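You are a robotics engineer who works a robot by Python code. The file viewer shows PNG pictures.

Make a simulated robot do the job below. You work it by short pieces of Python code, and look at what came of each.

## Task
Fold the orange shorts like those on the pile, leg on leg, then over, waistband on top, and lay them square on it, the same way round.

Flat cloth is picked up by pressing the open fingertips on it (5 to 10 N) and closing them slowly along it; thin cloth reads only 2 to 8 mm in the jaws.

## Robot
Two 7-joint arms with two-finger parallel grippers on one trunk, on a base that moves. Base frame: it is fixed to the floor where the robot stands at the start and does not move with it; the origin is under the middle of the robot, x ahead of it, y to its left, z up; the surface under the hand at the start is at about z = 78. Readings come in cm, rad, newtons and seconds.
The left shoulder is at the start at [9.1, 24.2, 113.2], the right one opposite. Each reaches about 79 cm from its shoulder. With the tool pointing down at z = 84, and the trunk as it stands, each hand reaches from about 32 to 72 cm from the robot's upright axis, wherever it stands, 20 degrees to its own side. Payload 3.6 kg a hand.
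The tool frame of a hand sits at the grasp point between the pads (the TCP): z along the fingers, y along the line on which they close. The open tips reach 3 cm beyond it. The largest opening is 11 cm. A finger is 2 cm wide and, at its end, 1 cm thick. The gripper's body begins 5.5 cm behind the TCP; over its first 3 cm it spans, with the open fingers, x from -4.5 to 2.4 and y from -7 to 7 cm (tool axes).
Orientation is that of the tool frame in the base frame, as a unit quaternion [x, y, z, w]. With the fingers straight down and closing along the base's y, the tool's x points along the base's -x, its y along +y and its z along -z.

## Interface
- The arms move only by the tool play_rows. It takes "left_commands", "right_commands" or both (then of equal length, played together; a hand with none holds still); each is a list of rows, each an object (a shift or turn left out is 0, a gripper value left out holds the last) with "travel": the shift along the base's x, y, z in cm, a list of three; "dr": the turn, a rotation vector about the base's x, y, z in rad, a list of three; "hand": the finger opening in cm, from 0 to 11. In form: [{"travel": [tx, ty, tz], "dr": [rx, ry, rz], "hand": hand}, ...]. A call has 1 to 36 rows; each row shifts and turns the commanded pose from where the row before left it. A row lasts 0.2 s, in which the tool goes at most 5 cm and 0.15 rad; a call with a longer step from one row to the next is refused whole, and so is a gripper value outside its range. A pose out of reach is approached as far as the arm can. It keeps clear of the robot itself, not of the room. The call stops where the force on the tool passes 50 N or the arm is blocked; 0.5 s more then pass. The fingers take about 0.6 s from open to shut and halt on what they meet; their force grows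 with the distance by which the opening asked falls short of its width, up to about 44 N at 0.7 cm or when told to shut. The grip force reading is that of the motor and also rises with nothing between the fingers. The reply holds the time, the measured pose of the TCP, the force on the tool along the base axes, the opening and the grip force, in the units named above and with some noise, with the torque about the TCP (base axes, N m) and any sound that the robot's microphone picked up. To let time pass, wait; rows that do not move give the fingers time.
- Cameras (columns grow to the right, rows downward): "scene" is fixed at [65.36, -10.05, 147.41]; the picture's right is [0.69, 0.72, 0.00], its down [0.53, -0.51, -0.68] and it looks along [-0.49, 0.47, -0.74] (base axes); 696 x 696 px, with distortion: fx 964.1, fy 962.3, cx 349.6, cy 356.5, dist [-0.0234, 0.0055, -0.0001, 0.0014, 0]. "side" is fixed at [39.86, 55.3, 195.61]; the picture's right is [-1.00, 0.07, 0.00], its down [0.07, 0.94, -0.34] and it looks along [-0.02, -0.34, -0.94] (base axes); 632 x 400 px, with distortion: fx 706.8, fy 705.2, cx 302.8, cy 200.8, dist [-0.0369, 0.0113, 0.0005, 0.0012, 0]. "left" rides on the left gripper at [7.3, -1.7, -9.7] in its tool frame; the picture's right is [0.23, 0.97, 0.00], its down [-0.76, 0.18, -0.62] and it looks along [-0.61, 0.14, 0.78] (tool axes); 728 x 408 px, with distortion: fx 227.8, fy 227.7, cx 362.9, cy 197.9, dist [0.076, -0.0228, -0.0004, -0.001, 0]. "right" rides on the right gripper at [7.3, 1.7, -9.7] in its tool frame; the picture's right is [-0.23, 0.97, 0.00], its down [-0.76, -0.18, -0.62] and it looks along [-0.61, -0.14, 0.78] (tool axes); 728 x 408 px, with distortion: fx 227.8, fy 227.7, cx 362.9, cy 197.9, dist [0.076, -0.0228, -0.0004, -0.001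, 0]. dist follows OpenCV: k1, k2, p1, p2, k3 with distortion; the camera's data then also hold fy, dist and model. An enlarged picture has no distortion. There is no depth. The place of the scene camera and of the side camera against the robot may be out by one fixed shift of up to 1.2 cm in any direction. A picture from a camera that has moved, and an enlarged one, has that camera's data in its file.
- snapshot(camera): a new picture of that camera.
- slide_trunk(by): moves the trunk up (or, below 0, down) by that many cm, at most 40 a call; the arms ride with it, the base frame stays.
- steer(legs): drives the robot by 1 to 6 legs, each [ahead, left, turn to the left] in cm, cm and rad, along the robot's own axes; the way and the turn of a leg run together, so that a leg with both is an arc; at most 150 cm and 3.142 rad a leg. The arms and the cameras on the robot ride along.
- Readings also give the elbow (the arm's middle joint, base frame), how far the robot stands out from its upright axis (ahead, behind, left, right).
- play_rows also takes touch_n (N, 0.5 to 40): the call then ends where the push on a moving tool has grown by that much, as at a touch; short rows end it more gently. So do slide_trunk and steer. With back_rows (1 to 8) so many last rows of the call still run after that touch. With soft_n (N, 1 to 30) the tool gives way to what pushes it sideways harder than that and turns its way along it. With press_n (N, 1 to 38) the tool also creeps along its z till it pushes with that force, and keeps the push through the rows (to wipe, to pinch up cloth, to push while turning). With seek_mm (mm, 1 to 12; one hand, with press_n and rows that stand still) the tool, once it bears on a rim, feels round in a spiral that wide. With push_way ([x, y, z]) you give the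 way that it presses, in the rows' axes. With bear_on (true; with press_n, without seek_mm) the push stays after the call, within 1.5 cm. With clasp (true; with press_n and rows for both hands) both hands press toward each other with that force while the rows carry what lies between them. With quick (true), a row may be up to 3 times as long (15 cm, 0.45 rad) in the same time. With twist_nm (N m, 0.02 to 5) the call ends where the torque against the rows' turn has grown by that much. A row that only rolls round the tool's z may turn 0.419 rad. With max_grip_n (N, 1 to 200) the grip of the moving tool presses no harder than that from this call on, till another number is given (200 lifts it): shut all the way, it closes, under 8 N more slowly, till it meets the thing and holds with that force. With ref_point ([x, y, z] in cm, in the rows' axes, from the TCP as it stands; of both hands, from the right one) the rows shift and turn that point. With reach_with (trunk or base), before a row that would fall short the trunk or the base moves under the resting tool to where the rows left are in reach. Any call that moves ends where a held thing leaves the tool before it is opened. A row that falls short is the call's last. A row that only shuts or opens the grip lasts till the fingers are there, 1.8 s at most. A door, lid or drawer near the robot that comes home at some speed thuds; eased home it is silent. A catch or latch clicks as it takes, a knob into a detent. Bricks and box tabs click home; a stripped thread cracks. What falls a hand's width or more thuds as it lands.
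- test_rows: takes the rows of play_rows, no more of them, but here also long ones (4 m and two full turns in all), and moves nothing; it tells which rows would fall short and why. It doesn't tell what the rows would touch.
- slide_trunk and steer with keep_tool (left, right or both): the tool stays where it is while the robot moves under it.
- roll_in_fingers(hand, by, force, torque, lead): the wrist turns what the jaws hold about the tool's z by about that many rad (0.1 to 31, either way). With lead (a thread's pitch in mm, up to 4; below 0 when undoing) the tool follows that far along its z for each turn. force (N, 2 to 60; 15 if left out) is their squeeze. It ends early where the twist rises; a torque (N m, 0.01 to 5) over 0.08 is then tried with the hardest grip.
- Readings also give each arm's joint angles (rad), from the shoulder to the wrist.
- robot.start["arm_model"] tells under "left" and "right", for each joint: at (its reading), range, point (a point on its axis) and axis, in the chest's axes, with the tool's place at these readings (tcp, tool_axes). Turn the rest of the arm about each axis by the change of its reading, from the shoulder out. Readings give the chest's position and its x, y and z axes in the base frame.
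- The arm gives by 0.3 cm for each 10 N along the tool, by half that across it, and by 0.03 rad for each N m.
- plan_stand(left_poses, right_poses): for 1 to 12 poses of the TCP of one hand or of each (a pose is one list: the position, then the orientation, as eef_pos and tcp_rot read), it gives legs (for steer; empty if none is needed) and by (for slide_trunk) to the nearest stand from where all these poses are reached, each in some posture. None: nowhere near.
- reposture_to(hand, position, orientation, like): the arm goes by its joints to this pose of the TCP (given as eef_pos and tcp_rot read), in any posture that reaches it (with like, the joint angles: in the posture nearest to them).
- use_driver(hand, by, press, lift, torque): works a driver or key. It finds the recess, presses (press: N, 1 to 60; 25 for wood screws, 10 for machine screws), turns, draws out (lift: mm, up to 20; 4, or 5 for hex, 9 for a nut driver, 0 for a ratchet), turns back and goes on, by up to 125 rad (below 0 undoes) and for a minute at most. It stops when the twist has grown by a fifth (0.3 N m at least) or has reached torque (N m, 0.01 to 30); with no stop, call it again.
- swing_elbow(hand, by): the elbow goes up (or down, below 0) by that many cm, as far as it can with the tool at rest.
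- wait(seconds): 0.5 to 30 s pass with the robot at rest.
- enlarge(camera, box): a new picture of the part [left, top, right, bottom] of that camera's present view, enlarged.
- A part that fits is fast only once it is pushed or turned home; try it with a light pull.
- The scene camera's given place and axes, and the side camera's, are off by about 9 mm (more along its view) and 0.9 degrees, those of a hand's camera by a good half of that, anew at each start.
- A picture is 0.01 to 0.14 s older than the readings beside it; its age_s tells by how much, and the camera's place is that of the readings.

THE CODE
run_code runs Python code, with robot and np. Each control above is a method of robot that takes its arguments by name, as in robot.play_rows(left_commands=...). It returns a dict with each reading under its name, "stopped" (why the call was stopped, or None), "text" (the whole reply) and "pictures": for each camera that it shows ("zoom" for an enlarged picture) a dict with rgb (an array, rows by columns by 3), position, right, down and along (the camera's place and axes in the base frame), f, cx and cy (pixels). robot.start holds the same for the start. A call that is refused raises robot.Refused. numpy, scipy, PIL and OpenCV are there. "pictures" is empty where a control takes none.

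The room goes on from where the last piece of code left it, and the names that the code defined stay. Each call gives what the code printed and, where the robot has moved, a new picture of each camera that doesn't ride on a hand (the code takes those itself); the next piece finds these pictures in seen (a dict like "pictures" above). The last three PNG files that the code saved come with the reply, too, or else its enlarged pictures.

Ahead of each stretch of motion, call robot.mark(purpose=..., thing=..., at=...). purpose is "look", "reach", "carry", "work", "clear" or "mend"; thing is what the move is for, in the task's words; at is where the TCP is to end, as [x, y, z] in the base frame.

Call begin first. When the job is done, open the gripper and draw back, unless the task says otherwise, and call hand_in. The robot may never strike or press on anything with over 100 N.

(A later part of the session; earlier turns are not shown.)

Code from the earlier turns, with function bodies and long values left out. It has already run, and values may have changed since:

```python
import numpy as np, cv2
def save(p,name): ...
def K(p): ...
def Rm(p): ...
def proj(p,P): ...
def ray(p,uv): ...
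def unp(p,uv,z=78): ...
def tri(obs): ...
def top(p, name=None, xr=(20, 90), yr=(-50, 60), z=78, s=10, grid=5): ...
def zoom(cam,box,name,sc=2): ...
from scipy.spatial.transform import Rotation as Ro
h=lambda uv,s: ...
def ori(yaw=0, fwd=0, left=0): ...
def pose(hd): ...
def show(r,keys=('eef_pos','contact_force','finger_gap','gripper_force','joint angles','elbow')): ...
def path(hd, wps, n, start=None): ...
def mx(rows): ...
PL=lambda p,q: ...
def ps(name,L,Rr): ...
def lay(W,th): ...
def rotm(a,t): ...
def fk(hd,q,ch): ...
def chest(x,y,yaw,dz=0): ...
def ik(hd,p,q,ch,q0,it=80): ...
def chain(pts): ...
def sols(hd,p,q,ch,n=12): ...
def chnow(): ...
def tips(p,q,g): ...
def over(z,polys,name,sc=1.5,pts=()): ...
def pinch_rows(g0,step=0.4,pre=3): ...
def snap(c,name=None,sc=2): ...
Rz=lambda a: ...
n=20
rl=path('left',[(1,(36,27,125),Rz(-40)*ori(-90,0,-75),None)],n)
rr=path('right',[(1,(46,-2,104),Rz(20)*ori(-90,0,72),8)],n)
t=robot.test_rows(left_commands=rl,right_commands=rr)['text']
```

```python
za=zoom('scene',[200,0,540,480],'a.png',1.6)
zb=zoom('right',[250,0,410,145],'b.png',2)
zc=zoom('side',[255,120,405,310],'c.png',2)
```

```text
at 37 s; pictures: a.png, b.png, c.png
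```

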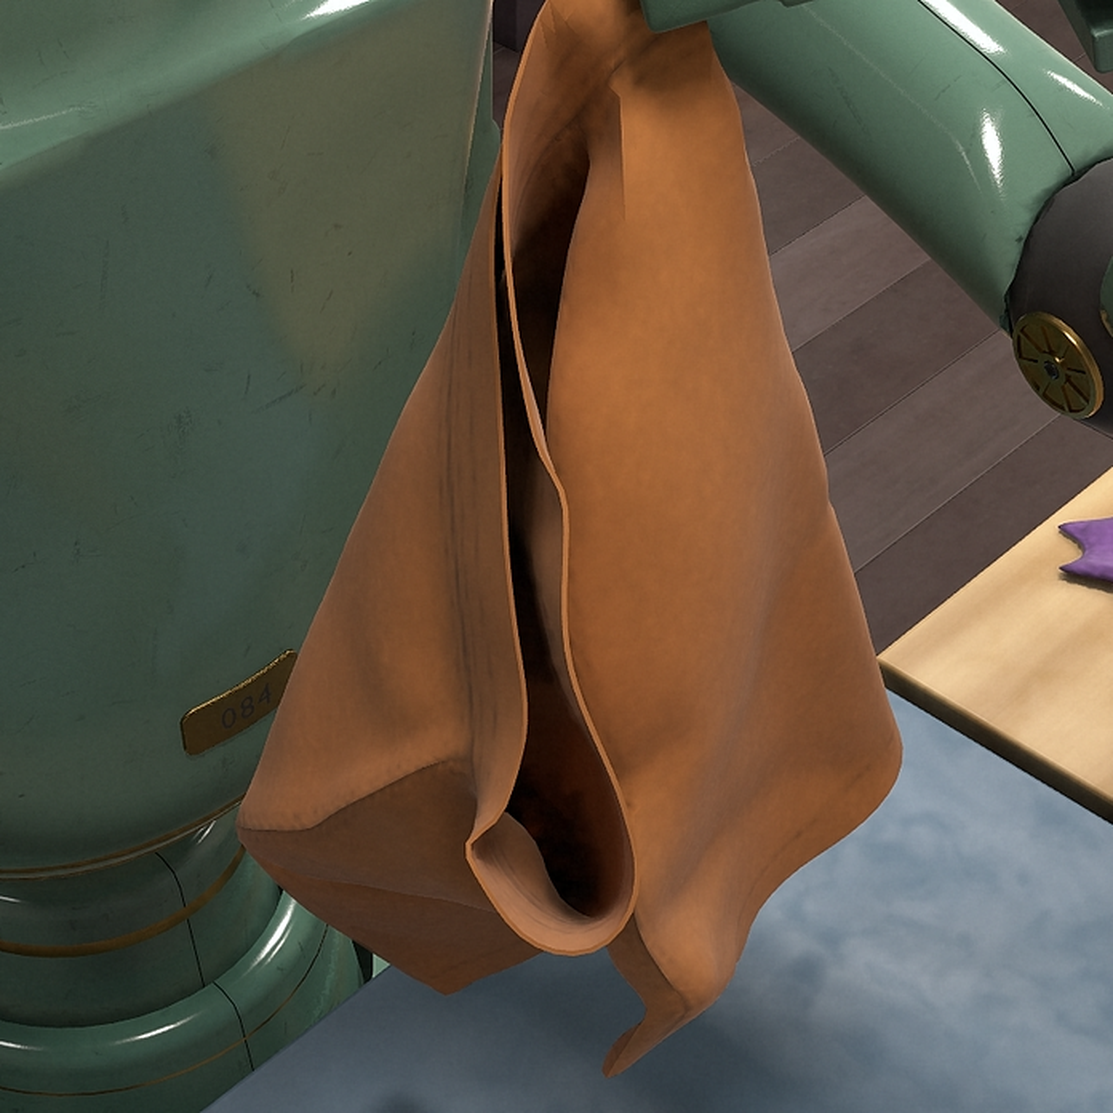

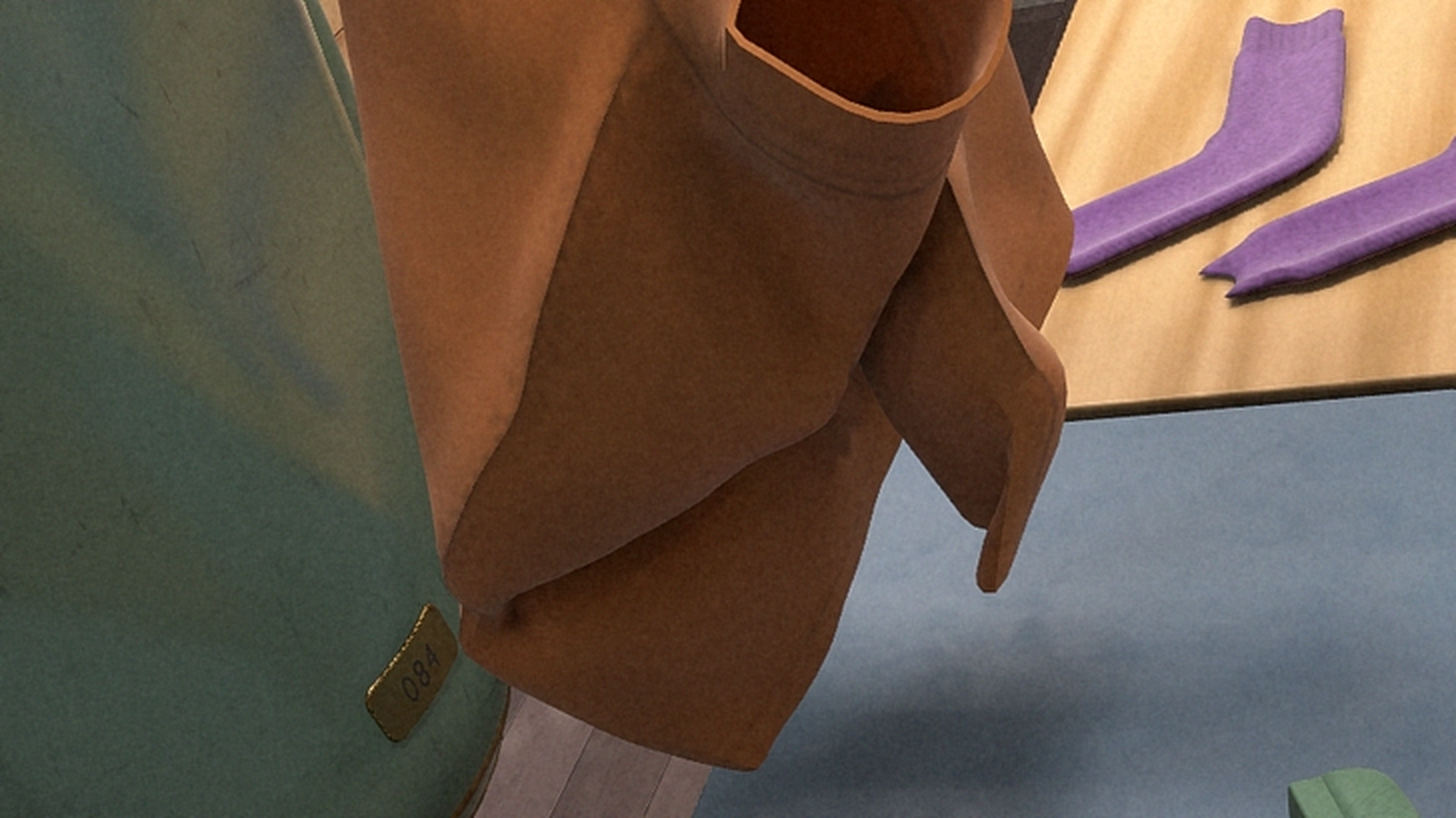

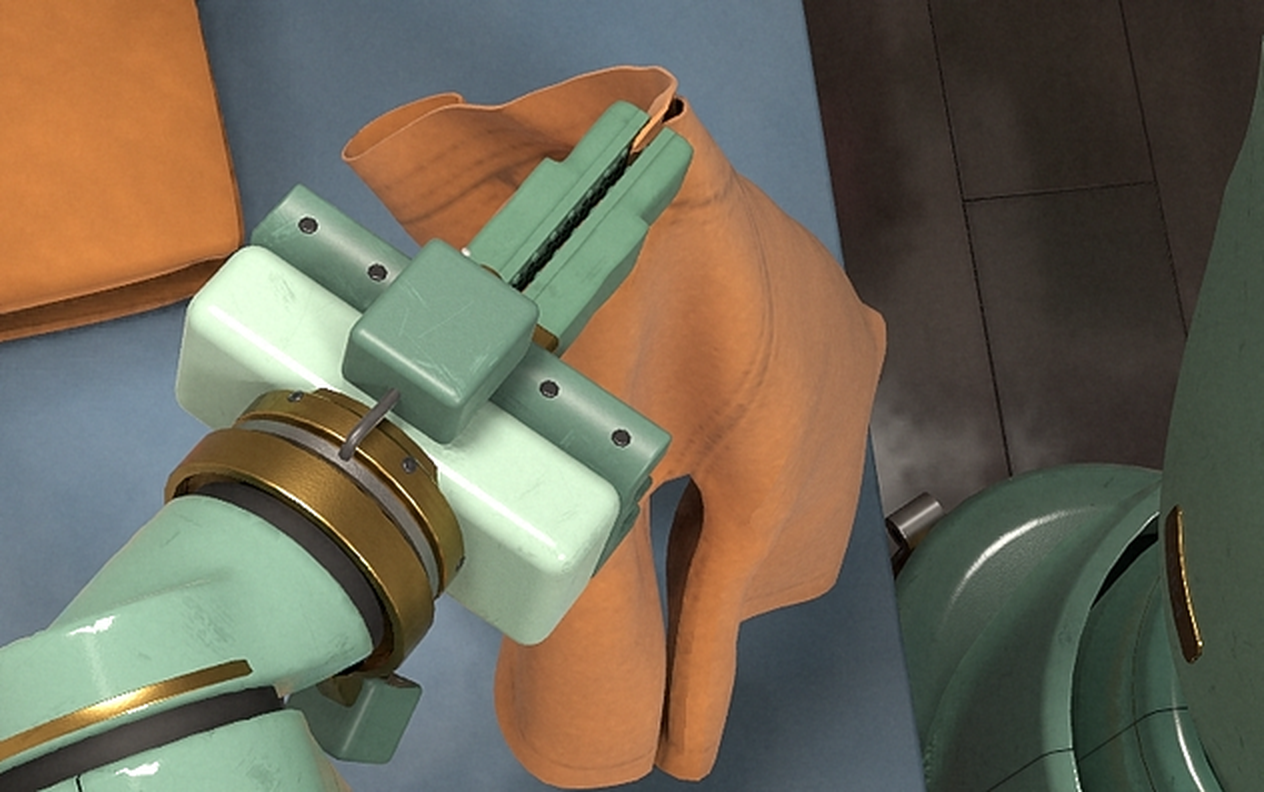

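```python
p,q=pose('left');At=p+q.apply([0,0,3]);print('tip',At)
def T(name,*o):
    X,e=tri([(z,h(uv,s)) for z,uv,s in o]);print(name,X,np.round(e,2),'dA',round(np.linalg.norm(X-At),1));return X
T('kink',(za,(470,850),1.6),(zb,(730,28),2),(zc,(458,95),2))
T('loop bottom',(za,(575,953),1.6),(zb,(905,120),2))
T('S3 tip',(za,(238,830),1.6),(zb,(443,570),2),(zc,(878,315),2))
T('leg2 tip',(za,(447,993),1.6),(zb,(755,768),2))
T('leg1 tip',(za,(610,1076),1.6),(zb,(990,591),2))
T('leg1 corner',(za,(690,1010),1.6),(zb,(1062,385),2))
T('leg1 right',(za,(900,765),1.6),(zb,(1072,240),2))
T('inner kink',(za,(565,495),1.6),(zc,(505,103),2))
zd=zoom('scene',[300,0,470,170],'a.png',1.5)
ze=zoom('side',[305,130,400,250],'b.png',2)
pl=snap('left','c.png',2)
```

```text
tip [ 34.14  24.59 124.14]
kink [ 38.71  14.75 106.61] [0.43 0.16 0.28] dA 20.6
loop bottom [ 41.3   15.15 104.9 ] [0.12 0.12] dA 22.6
S3 tip [23.77 18.58 93.76] [1.   0.7  0.53] dA 32.7
leg2 tip [27.39 23.52 82.76] [0.31 0.31] dA 41.9
leg1 tip [39.06 19.56 92.98] [0.22 0.22] dA 31.9
leg1 corner [41.38 20.21 97.72] [0.26 0.26] dA 27.7
leg1 right [37.53 35.31 93.59] [0.59 0.59] dA 32.6
inner kink [ 37.42  18.85 114.74] [0.24 0.24] dA 11.5
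at 37 s; pictures: a.png, b.png, c.png
```

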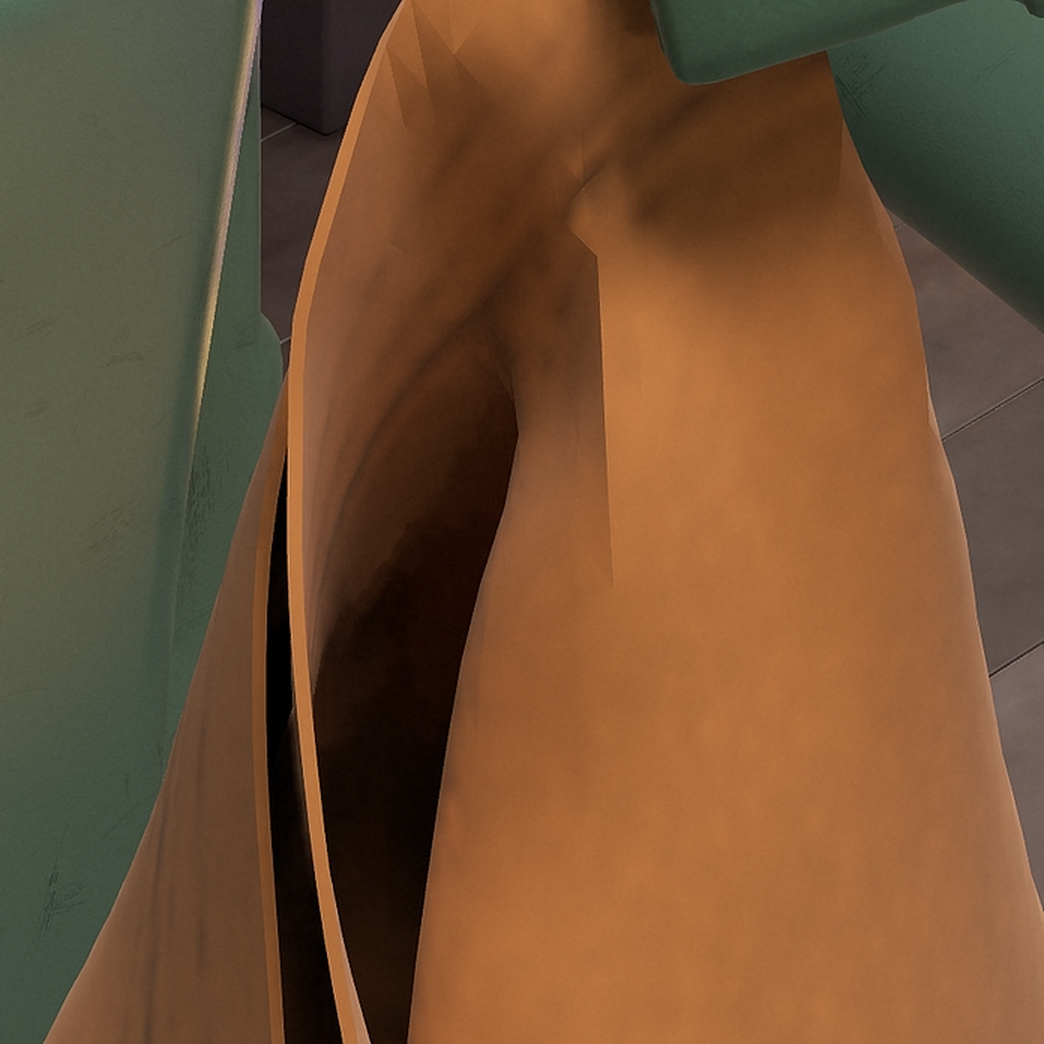

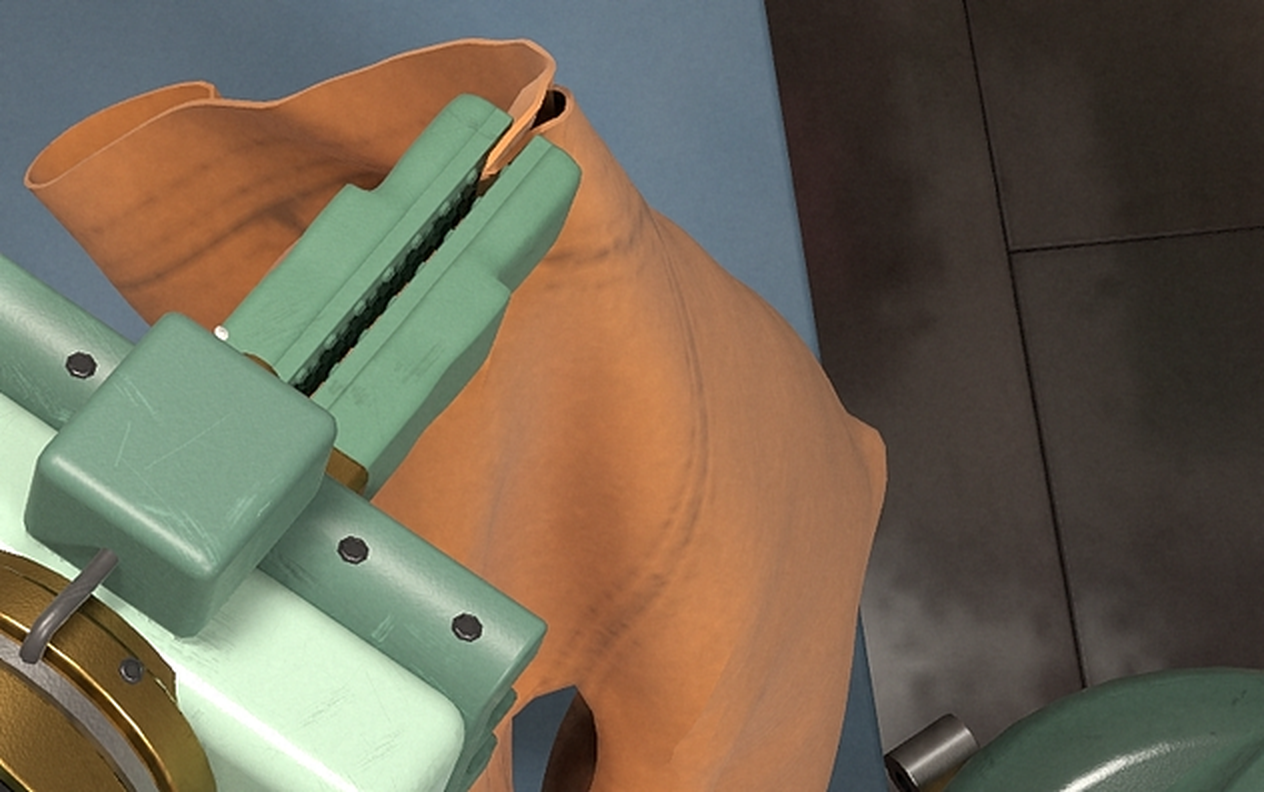

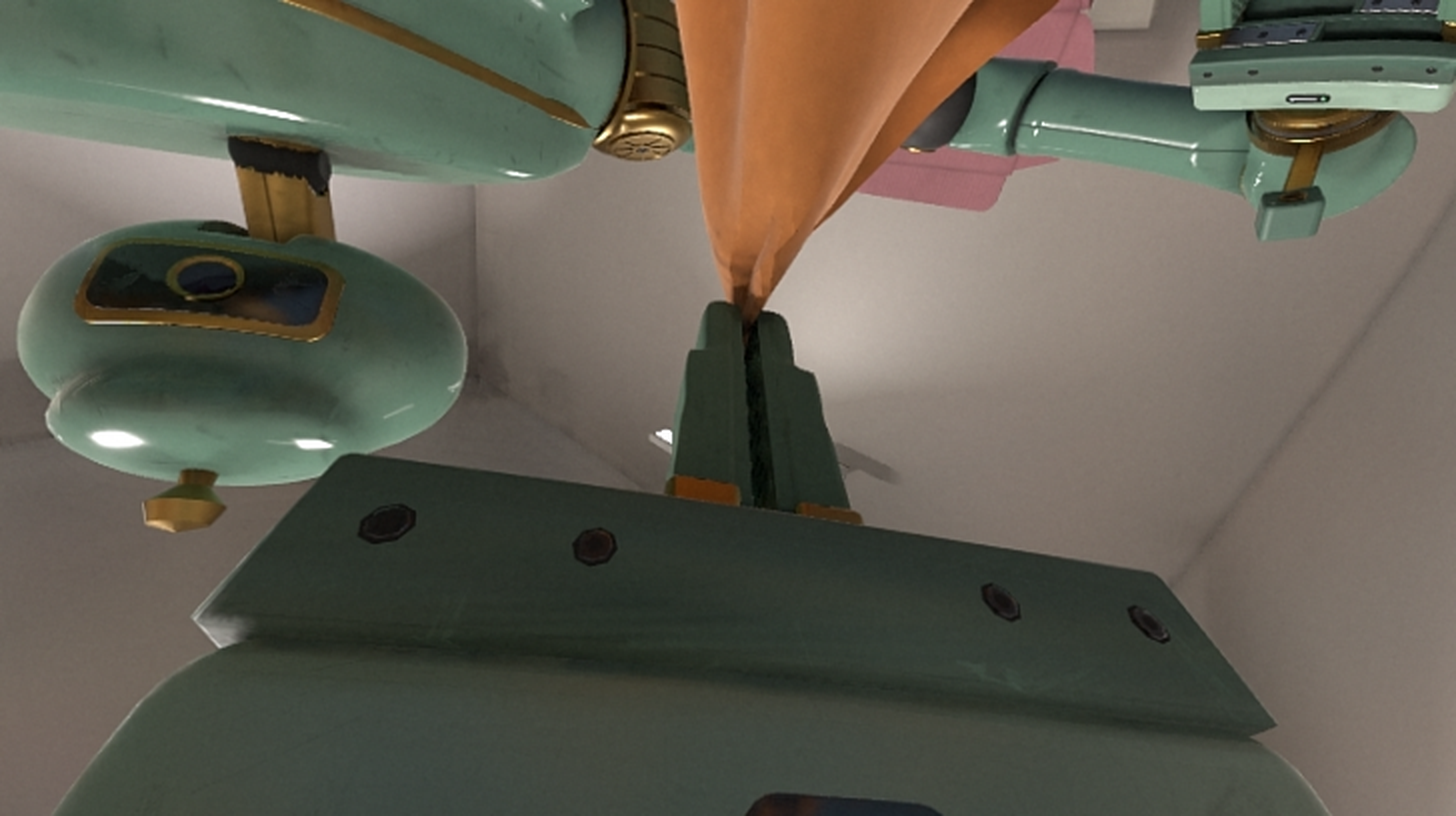

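```python
za=zoom('scene',[290,300,410,420],'a.png',1.5)
zb=zoom('right',[290,0,390,60],'b.png',1.5)
zc=zoom('side',[258,125,348,185],'c.png',2)
```

```text
at 37 s; pictures: a.png, b.png, c.png
```

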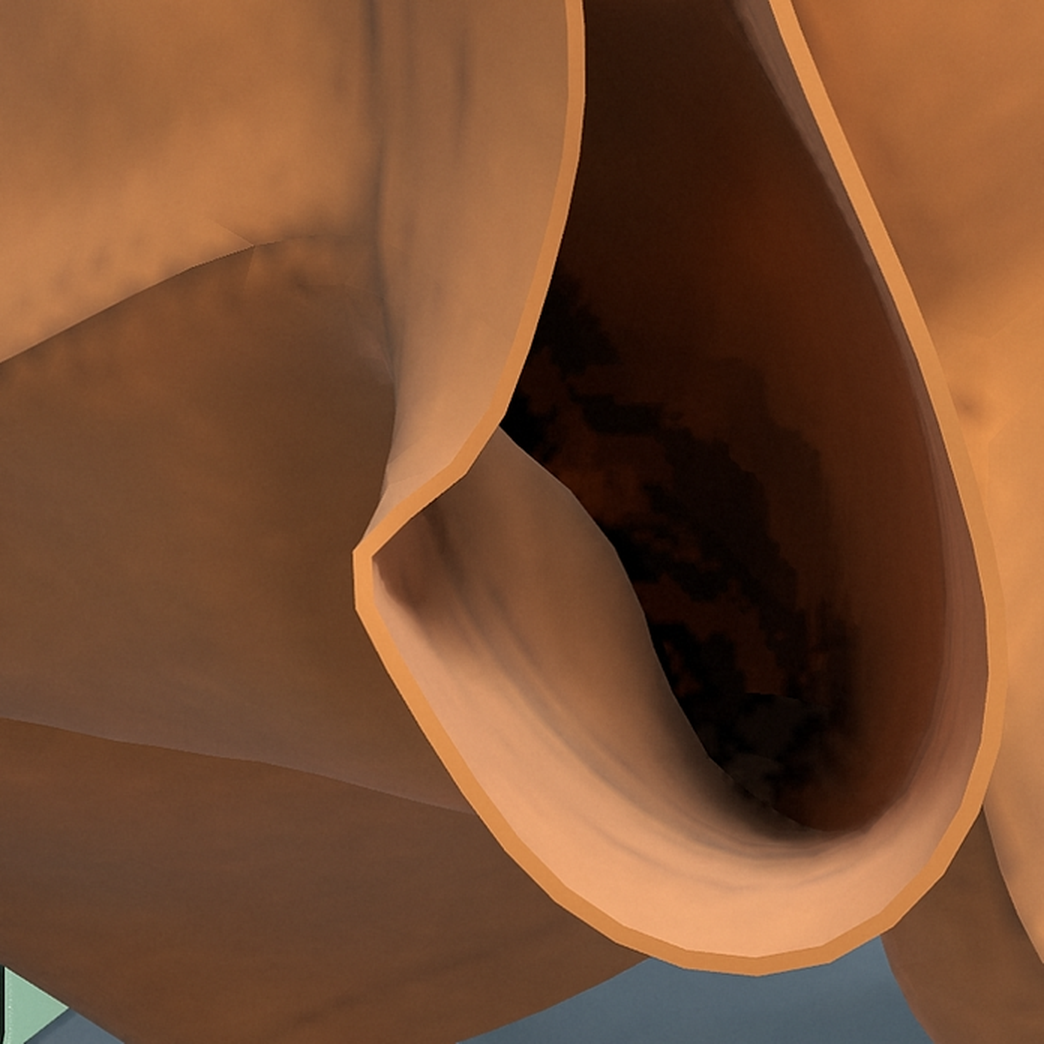

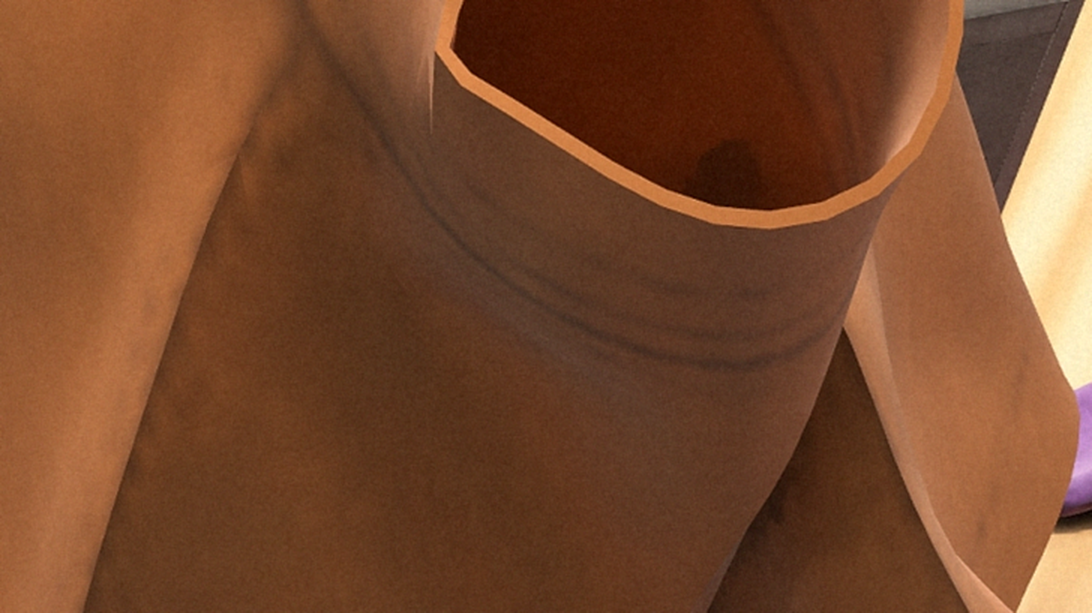

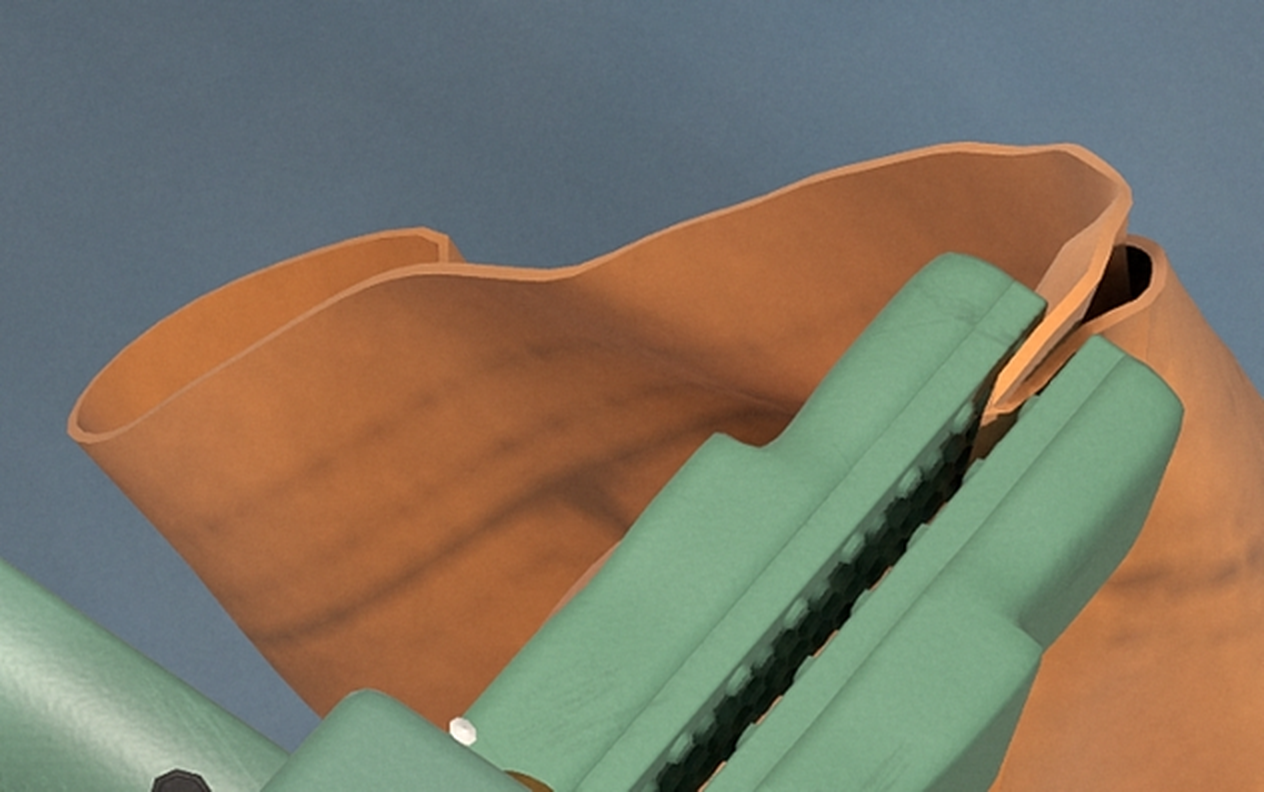

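```python
zs=zoom('scene',[230,0,490,430],'a.png',1.6)
sc=lambda z,uv,s:h(uv,s)
K_=T('kink',(za,(358,560),1.5),(zb,(440,50),1.5),(zc,(440,232),2))
S3=T('S3 groove',(za,(370,238),1.5),(zb,(300,35),1.5))
T('S3 b',(za,(253,246),1.5),(zb,(252,130),1.5))
def match(z1,s1,pts1,z2,s2,poly2):
    poly2=np.array(poly2,float);d=np.concatenate([np.linspace(poly2[i],poly2[i+1],30) for i in range(len(poly2)-1)])
    R2=np.array([ray(z2,h(u,s2)) for u in d]);out=[]
    for u in pts1:
        v=ray(z1,h(u,s1));n=np.cross(v,np.array(z2['position'])-z1['position']);n/=np.linalg.norm(n)
        e=R2@n;idx=np.where(np.sign(e[1:])!=np.sign(e[:-1]))[0]
        out.append([tri([(z1,h(u,s1)),(z2,h(d[i],s2))])[0] for i in idx])
        print(u,[ (np.round(x,1).tolist(),np.round(d[i]).tolist()) for x,i in zip(out[-1],idx)])
    return out
m=match(za,1.5,[(362,600),(430,720),(520,850),(620,935),(750,968),(880,930),(970,810),(997,660),(975,500)],zb,1.5,[(452,0),(442,48),(465,80),(560,135),(640,185),(710,213),(770,220),(830,208),(880,185),(915,145),(943,85),(957,0)])
m=match(za,1.5,[(880,930),(970,810),(997,660),(975,500),(925,345),(860,180),(785,10)],zc,2,[(430,232),(350,245),(250,278),(160,325),(95,390),(72,425),(95,438),(160,400),(260,345),(350,292),(420,270),(560,275),(660,230),(820,178),(950,148),(1075,148),(1128,195)])
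```

```text
kink [ 38.66  14.75 106.65] [0.47 0.2  0.28] dA 20.6
S3 groove [ 36.16  16.95 106.27] [0.31 0.31] dA 19.5
S3 b [ 35.41  16.67 105.76] [0.42 0.42] dA 20.1
(362, 600) []
(430, 720) [([39.4, 14.0, 106.6], [478.0, 88.0])]
(520, 850) [([40.3, 14.0, 106.0], [596.0, 157.0])]
(620, 935) [([40.9, 14.3, 105.4], [696.0, 207.0])]
(750, 968) [([41.5, 15.0, 105.0], [791.0, 216.0])]
(880, 930) [([41.6, 16.0, 104.7], [849.0, 199.0])]
(970, 810) [([41.0, 17.6, 104.0], [837.0, 205.0])]
(997, 660) [([39.8, 19.2, 103.4], [776.0, 219.0])]
(975, 500) [([38.5, 20.3, 103.2], [693.0, 206.0])]
(880, 930) [([42.1, 15.5, 105.5], [140.0, 345.0]), ([41.8, 15.9, 105.0], [170.0, 394.0])]
(970, 810) [([42.3, 16.1, 106.4], [122.0, 363.0]), ([42.1, 16.4, 106.0], [147.0, 408.0])]
(997, 660) [([42.2, 16.4, 107.5], [133.0, 352.0]), ([41.9, 16.8, 107.0], [160.0, 400.0])]
(975, 500) [([41.8, 16.6, 108.6], [166.0, 322.0]), ([41.4, 17.0, 108.0], [201.0, 377.0])]
(925, 345) [([41.2, 16.7, 109.4], [222.0, 293.0]), ([40.8, 17.1, 108.9], [257.0, 347.0])]
(860, 180) [([40.4, 16.8, 110.3], [291.0, 264.0]), ([40.2, 17.1, 109.9], [322.0, 308.0])]
(785, 10) [([39.6, 17.0, 111.1], [375.0, 241.0]), ([39.4, 17.2, 110.7], [398.0, 277.0])]
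at 37 s; pictures: a.png
```

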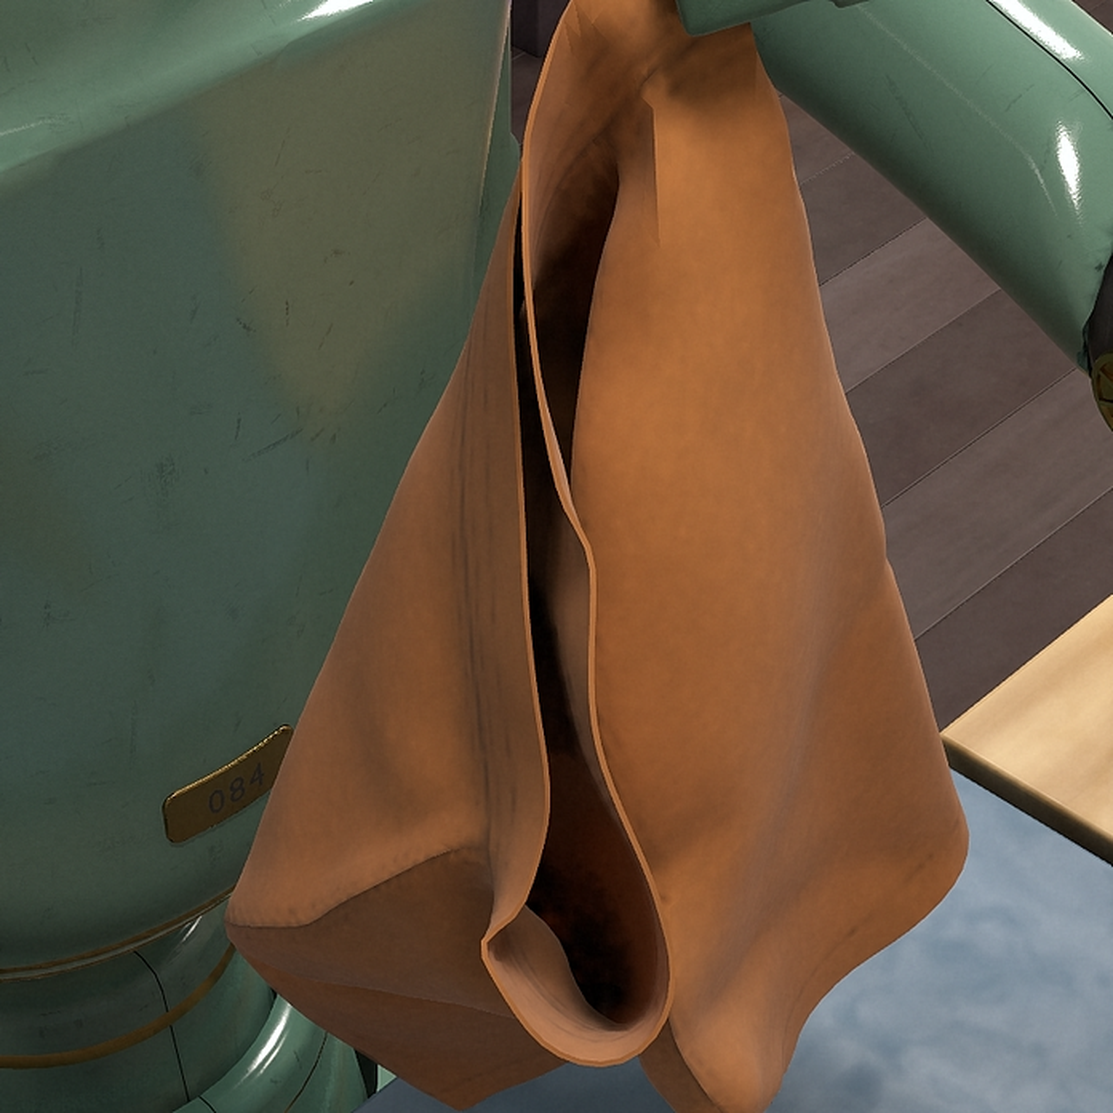

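```python
v=ray(za,h((490,435),1.5));o=np.array(za['position'])
for t_ in np.arange(53,57,0.5):
    X=o+v*t_;print(X,round(np.linalg.norm(X-S3),2),round(np.linalg.norm(X-K_),2))
def frame(zv,yv):
    zv=np.array(zv,float);zv/=np.linalg.norm(zv);yv=np.array(yv,float);yv-=zv*(yv@zv);yv/=np.linalg.norm(yv)
    return Ro.from_matrix(np.array([np.cross(yv,zv),yv,zv]).T)
E=np.array([38.3,15.3,107.7])
for a,y in [((-0.62,0.55,-0.55),(0.65,0.76,0)),((-0.55,0.6,-0.58),(0.7,0.7,0)),((-0.5,0.6,-0.62),(0.75,0.66,0))]:
    q=frame(a,y);av=q.apply([0,0,1])
    rr=path('right',[(0.7,E-av*8,q,3),(1,E-av*0.9,q,3)],16)
    print(a,mx(rr),robot.test_rows(right_commands=rr)['text'][:200])
```

```text
[ 39.24  14.79 108.55] 4.4 1.99
[ 39.    15.03 108.19] 3.93 1.59
[ 38.75  15.26 107.82] 3.46 1.28
[ 38.5   15.49 107.45] 3.0 1.1
[ 38.26  15.73 107.09] 2.56 1.14
[ 38.01  15.96 106.72] 2.15 1.38
[ 37.76  16.2  106.35] 1.77 1.73
[ 37.52  16.43 105.99] 1.48 2.14
(-0.62, 0.55, -0.55) (np.float64(1.74), np.float64(0.063)) every row is in reach
(-0.55, 0.6, -0.58) (np.float64(1.71), np.float64(0.056)) every row is in reach
(-0.5, 0.6, -0.62) (np.float64(1.75), np.float64(0.056)) every row is in reach
at 37 s; pictures: scene, side
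```

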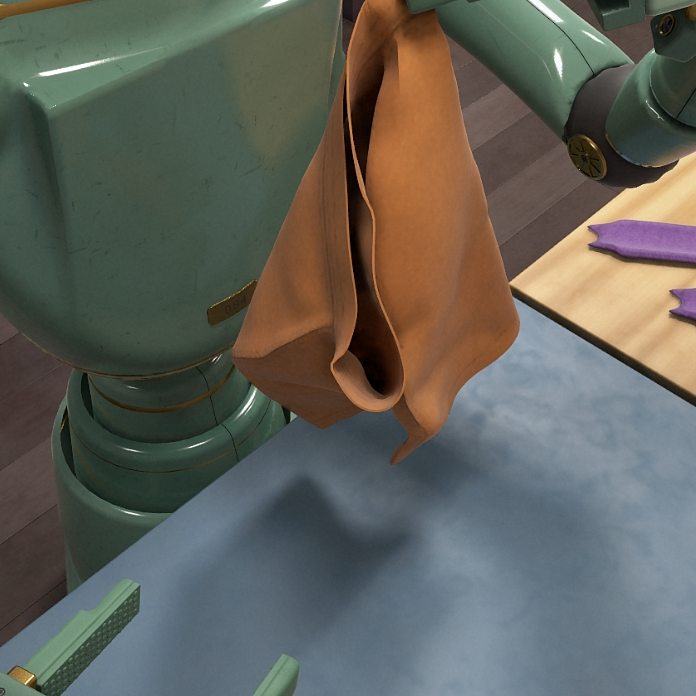

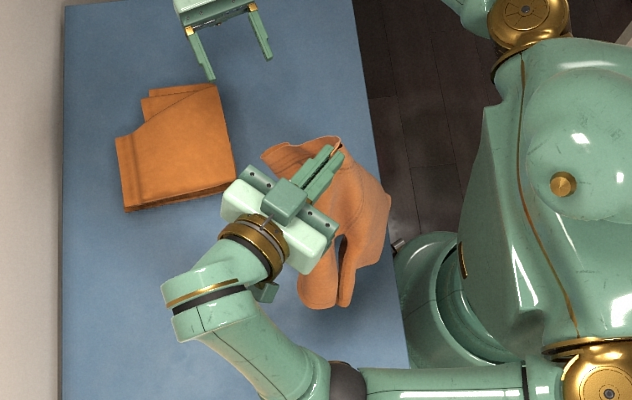

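```python
E=np.array([38.5,15.4,107.5]);qB=frame((-0.62,0.55,-0.55),(0.65,0.76,0));av=qB.apply([0,0,1])
robot.mark(purpose='reach',thing='orange shorts (waistband at the side seam)',at=[float(a) for a in E-av*0.9])
r=robot.play_rows(right_commands=path('right',[(0.7,E-av*9+[0.5,-1,-0.5],None,None),(1,E-av*6,qB,3)],12));show(r)
pr=snap('right')
za=zoom('right',[270,20,470,220],'a.png',2.2)
zb=zoom('side',[215,70,365,200],'b.png',2)
```

```text
t 40.1 stopped None base [-4.1, 27.55, 0.005]
  left eef_pos=[36.0, 26.82, 124.89] contact_force=[-2.8, -1.6, -1.3] finger_gap=0.28 gripper_force=26.8 joint angles=[1.41, -0.051, -0.279, 1.559, 2.855, -2.258, 0.346] elbow=[35.0, 49.21, 104.9] zax [-0.61 -0.75 -0.25] xax [ 0.16  0.19 -0.97]
  right eef_pos=[42.27, 12.07, 110.75] contact_force=[0.0, -0.2, -0.1] finger_gap=2.94 gripper_force=0.0 joint angles=[1.689, 0.663, -1.171, 1.398, -1.55, 2.381, -2.272] elbow=[31.4, -13.89, 112.22] zax [-0.63  0.55 -0.55] xax [-0.42  0.35  0.84]
at 40 s; pictures: scene, side, a.png, b.png
```

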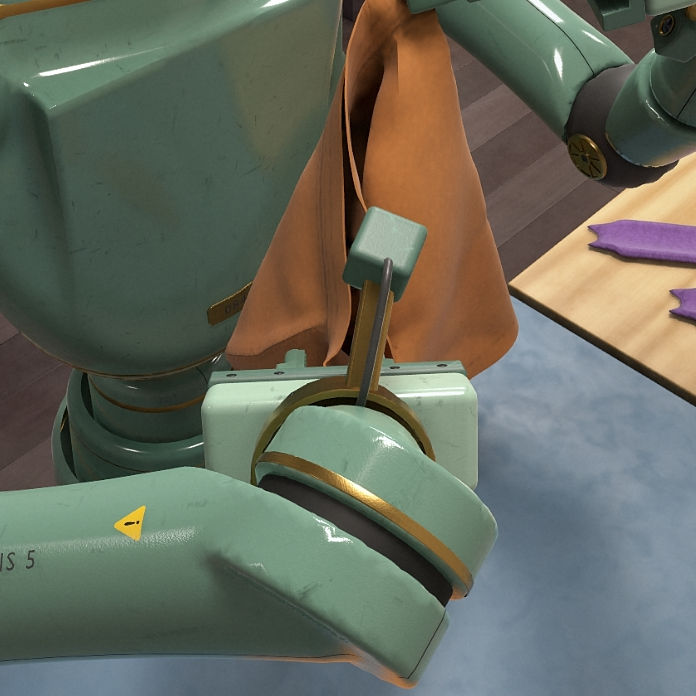

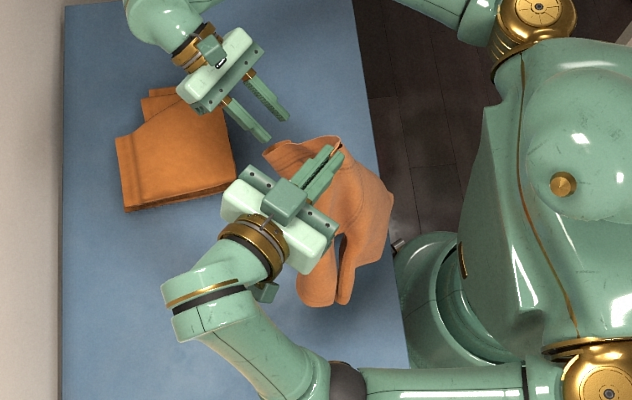

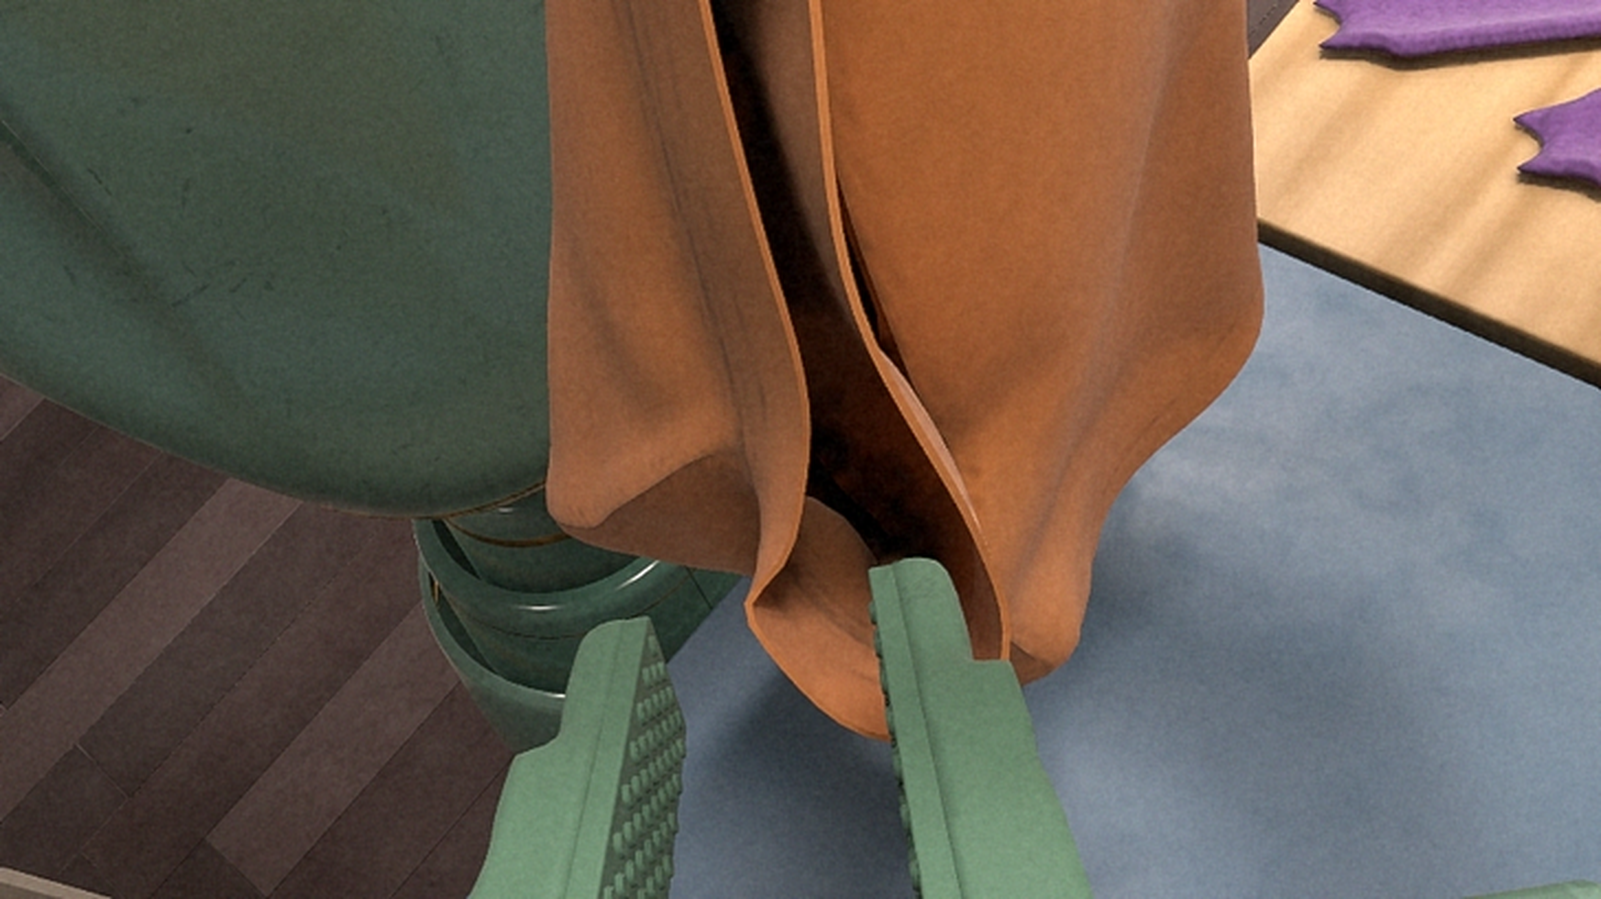

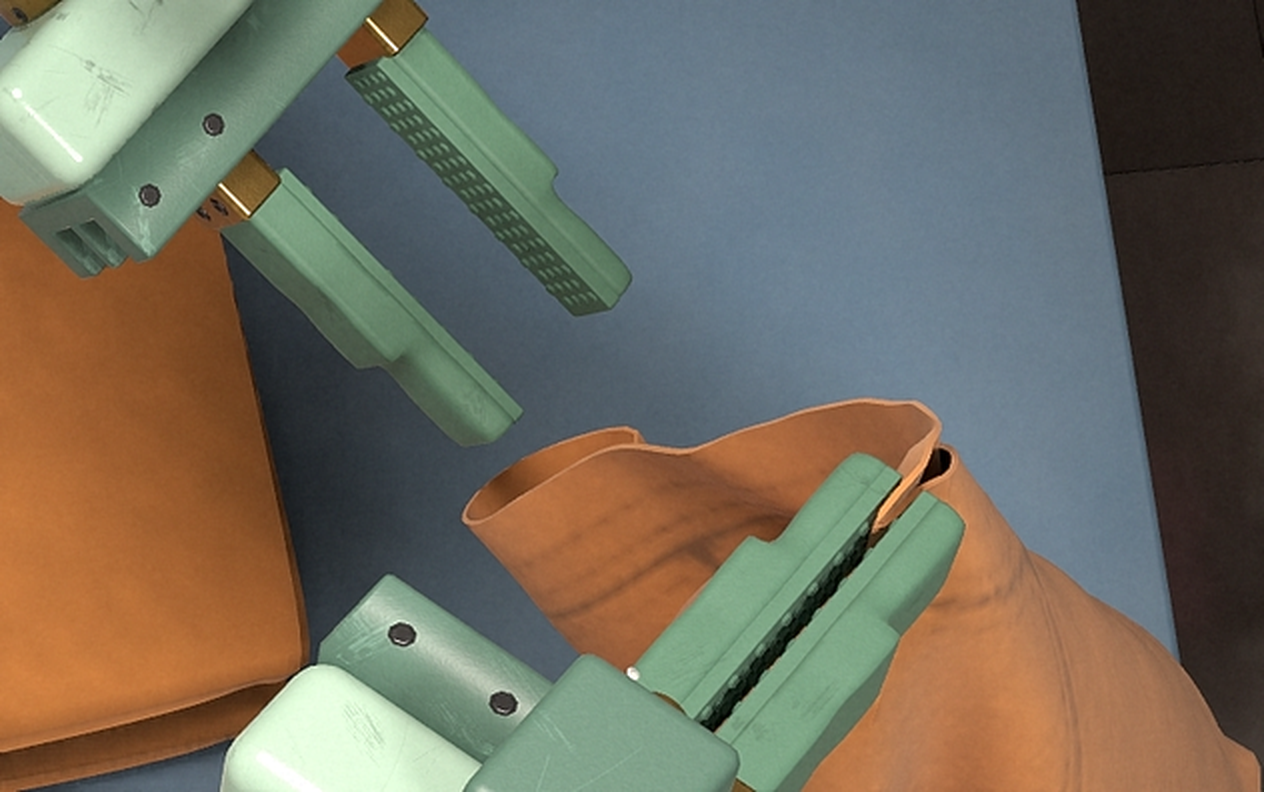

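```python
p,q=pose('right');loc=lambda X:q.inv().apply(X-p)
f1=T('inner tip',(za,(869,570),2.2),(zb,(523,413),2));f2=T('outer tip',(za,(648,617),2.2),(zb,(614,306),2))
k=T('kink',(za,(748,602),2.2),(zb,(637,430),2))
print(loc(f1),loc(f2),loc(k))
mid=(loc(f1)+loc(f2))/2; off=np.array([1,0,3])-mid; print('off',off,'kink in tool',loc(k)+off)
for X in (E,S3,K_): print(loc(X)+off,(proj(za,X[None])[0]+.5)*2.2)
for uv in [(785,560),(800,520),(807,440),(795,340)]:
    v=ray(za,h(uv,2.2));o=np.array(za['position']);a0=loc(o);dv=q.inv().apply(v)
    print(uv,[ (a0+dv*(zz-a0[2])/dv[2]+off) for zz in (5.5,6.2)])
m=match(za,2.2,[(800,690),(870,735),(1005,640),(985,560),(940,460),(880,360)],zb,2,[(637,430),(580,434),(510,468),(465,515),(480,520),(540,482),(620,448),(690,452),(780,418),(860,402)])
for mm in m: print([loc(x)+off for x in mm])
```

```text
inner tip [ 40.98  15.26 109.41] [0.1 0.1] dA 18.7
outer tip [ 38.88  12.85 109.43] [0.01 0.01] dA 19.4
kink [ 38.5   14.62 106.68] [0.05 0.05] dA 20.6
[0.55 1.55 3.31] [ 0.59 -1.65  3.28] [-0.92 -0.59  6.01]
off [ 0.43  0.05 -0.29] kink in tool [-0.49 -0.54  5.71]
[0.47 0.06 5.69] [773.48 543.84]
[ 0.97 -0.32  8.69] [746.36 450.28]
[-0.54 -0.34  5.7 ] [763.96 603.2 ]
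(785, 560) [array([0.37, 0.23, 5.21]), array([0.04, 0.16, 5.91])]
(800, 520) [array([0.97, 0.6 , 5.21]), array([0.66, 0.55, 5.91])]
(807, 440) [array([2.16, 0.95, 5.21]), array([1.9 , 0.92, 5.91])]
(795, 340) [array([3.55, 1.08, 5.21]), array([3.36, 1.05, 5.91])]
(800, 690) [([39.8, 14.2, 105.6], [584.0, 434.0]), ([39.4, 14.4, 104.7], [598.0, 457.0])]
(870, 735) [([41.1, 14.4, 105.0], [529.0, 459.0]), ([40.8, 14.6, 104.1], [540.0, 482.0])]
(1005, 640) [([42.3, 16.4, 107.0], [474.0, 505.0]), ([42.2, 16.6, 106.6], [480.0, 520.0])]
(985, 560) [([41.8, 16.6, 108.6], [496.0, 483.0]), ([41.6, 16.9, 108.1], [505.0, 504.0])]
(940, 460) [([40.9, 16.7, 110.1], [534.0, 456.0]), ([40.7, 17.0, 109.6], [546.0, 480.0])]
(880, 360) [([39.9, 16.8, 111.3], [578.0, 435.0]), ([39.6, 17.2, 110.8], [590.0, 461.0])]
[array([-2.08, -0.06,  5.27]), array([-2.6 , -0.12,  6.05])]
[array([-3.05,  0.97,  4.93]), array([-3.59,  0.97,  5.66])]
[array([-1.16,  3.33,  4.1 ]), array([-1.42,  3.38,  4.5 ])]
[array([0.47, 3.12, 3.68]), array([0.15, 3.2 , 4.26])]
[array([2.14, 2.65, 3.47]), array([1.87, 2.72, 4.1 ])]
[array([3.56, 2.09, 3.5 ]), array([3.33, 2.17, 4.16])]
at 40 s; pictures: none, as the robot has not moved
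```

```python
p,q=pose('right')
rr=path('right',[(0.3,p+q.apply([0.55,0.15,1.0]),None,2.3),(1,p+q.apply([0.6,0.15,4.8]),q,2.3)],6)
rr+=[{'hand':1.2},{'hand':0.0},{'hand':0.0}]
r=robot.play_rows(right_commands=rr);show(r)
za=zoom('right',[270,20,470,220],'a.png',2)
```

```text
t 47.5 stopped None base [-4.1, 27.55, 0.005]
  left eef_pos=[35.99, 26.83, 124.89] contact_force=[-2.8, -1.6, -1.3] finger_gap=0.28 gripper_force=27.3 joint angles=[1.41, -0.051, -0.279, 1.559, 2.855, -2.258, 0.346] elbow=[35.0, 49.21, 104.9] zax [-0.61 -0.75 -0.25] xax [ 0.16  0.19 -0.97]
  right eef_pos=[39.07, 15.06, 108.66] contact_force=[0.0, 0.0, 0.1] finger_gap=0.2 gripper_force=44.4 joint angles=[1.571, 0.665, -1.084, 1.587, -1.485, 2.194, -2.044] elbow=[31.0, -14.0, 109.39] zax [-0.63  0.55 -0.55] xax [-0.42  0.35  0.84]
at 48 s; pictures: scene, side, a.png
```

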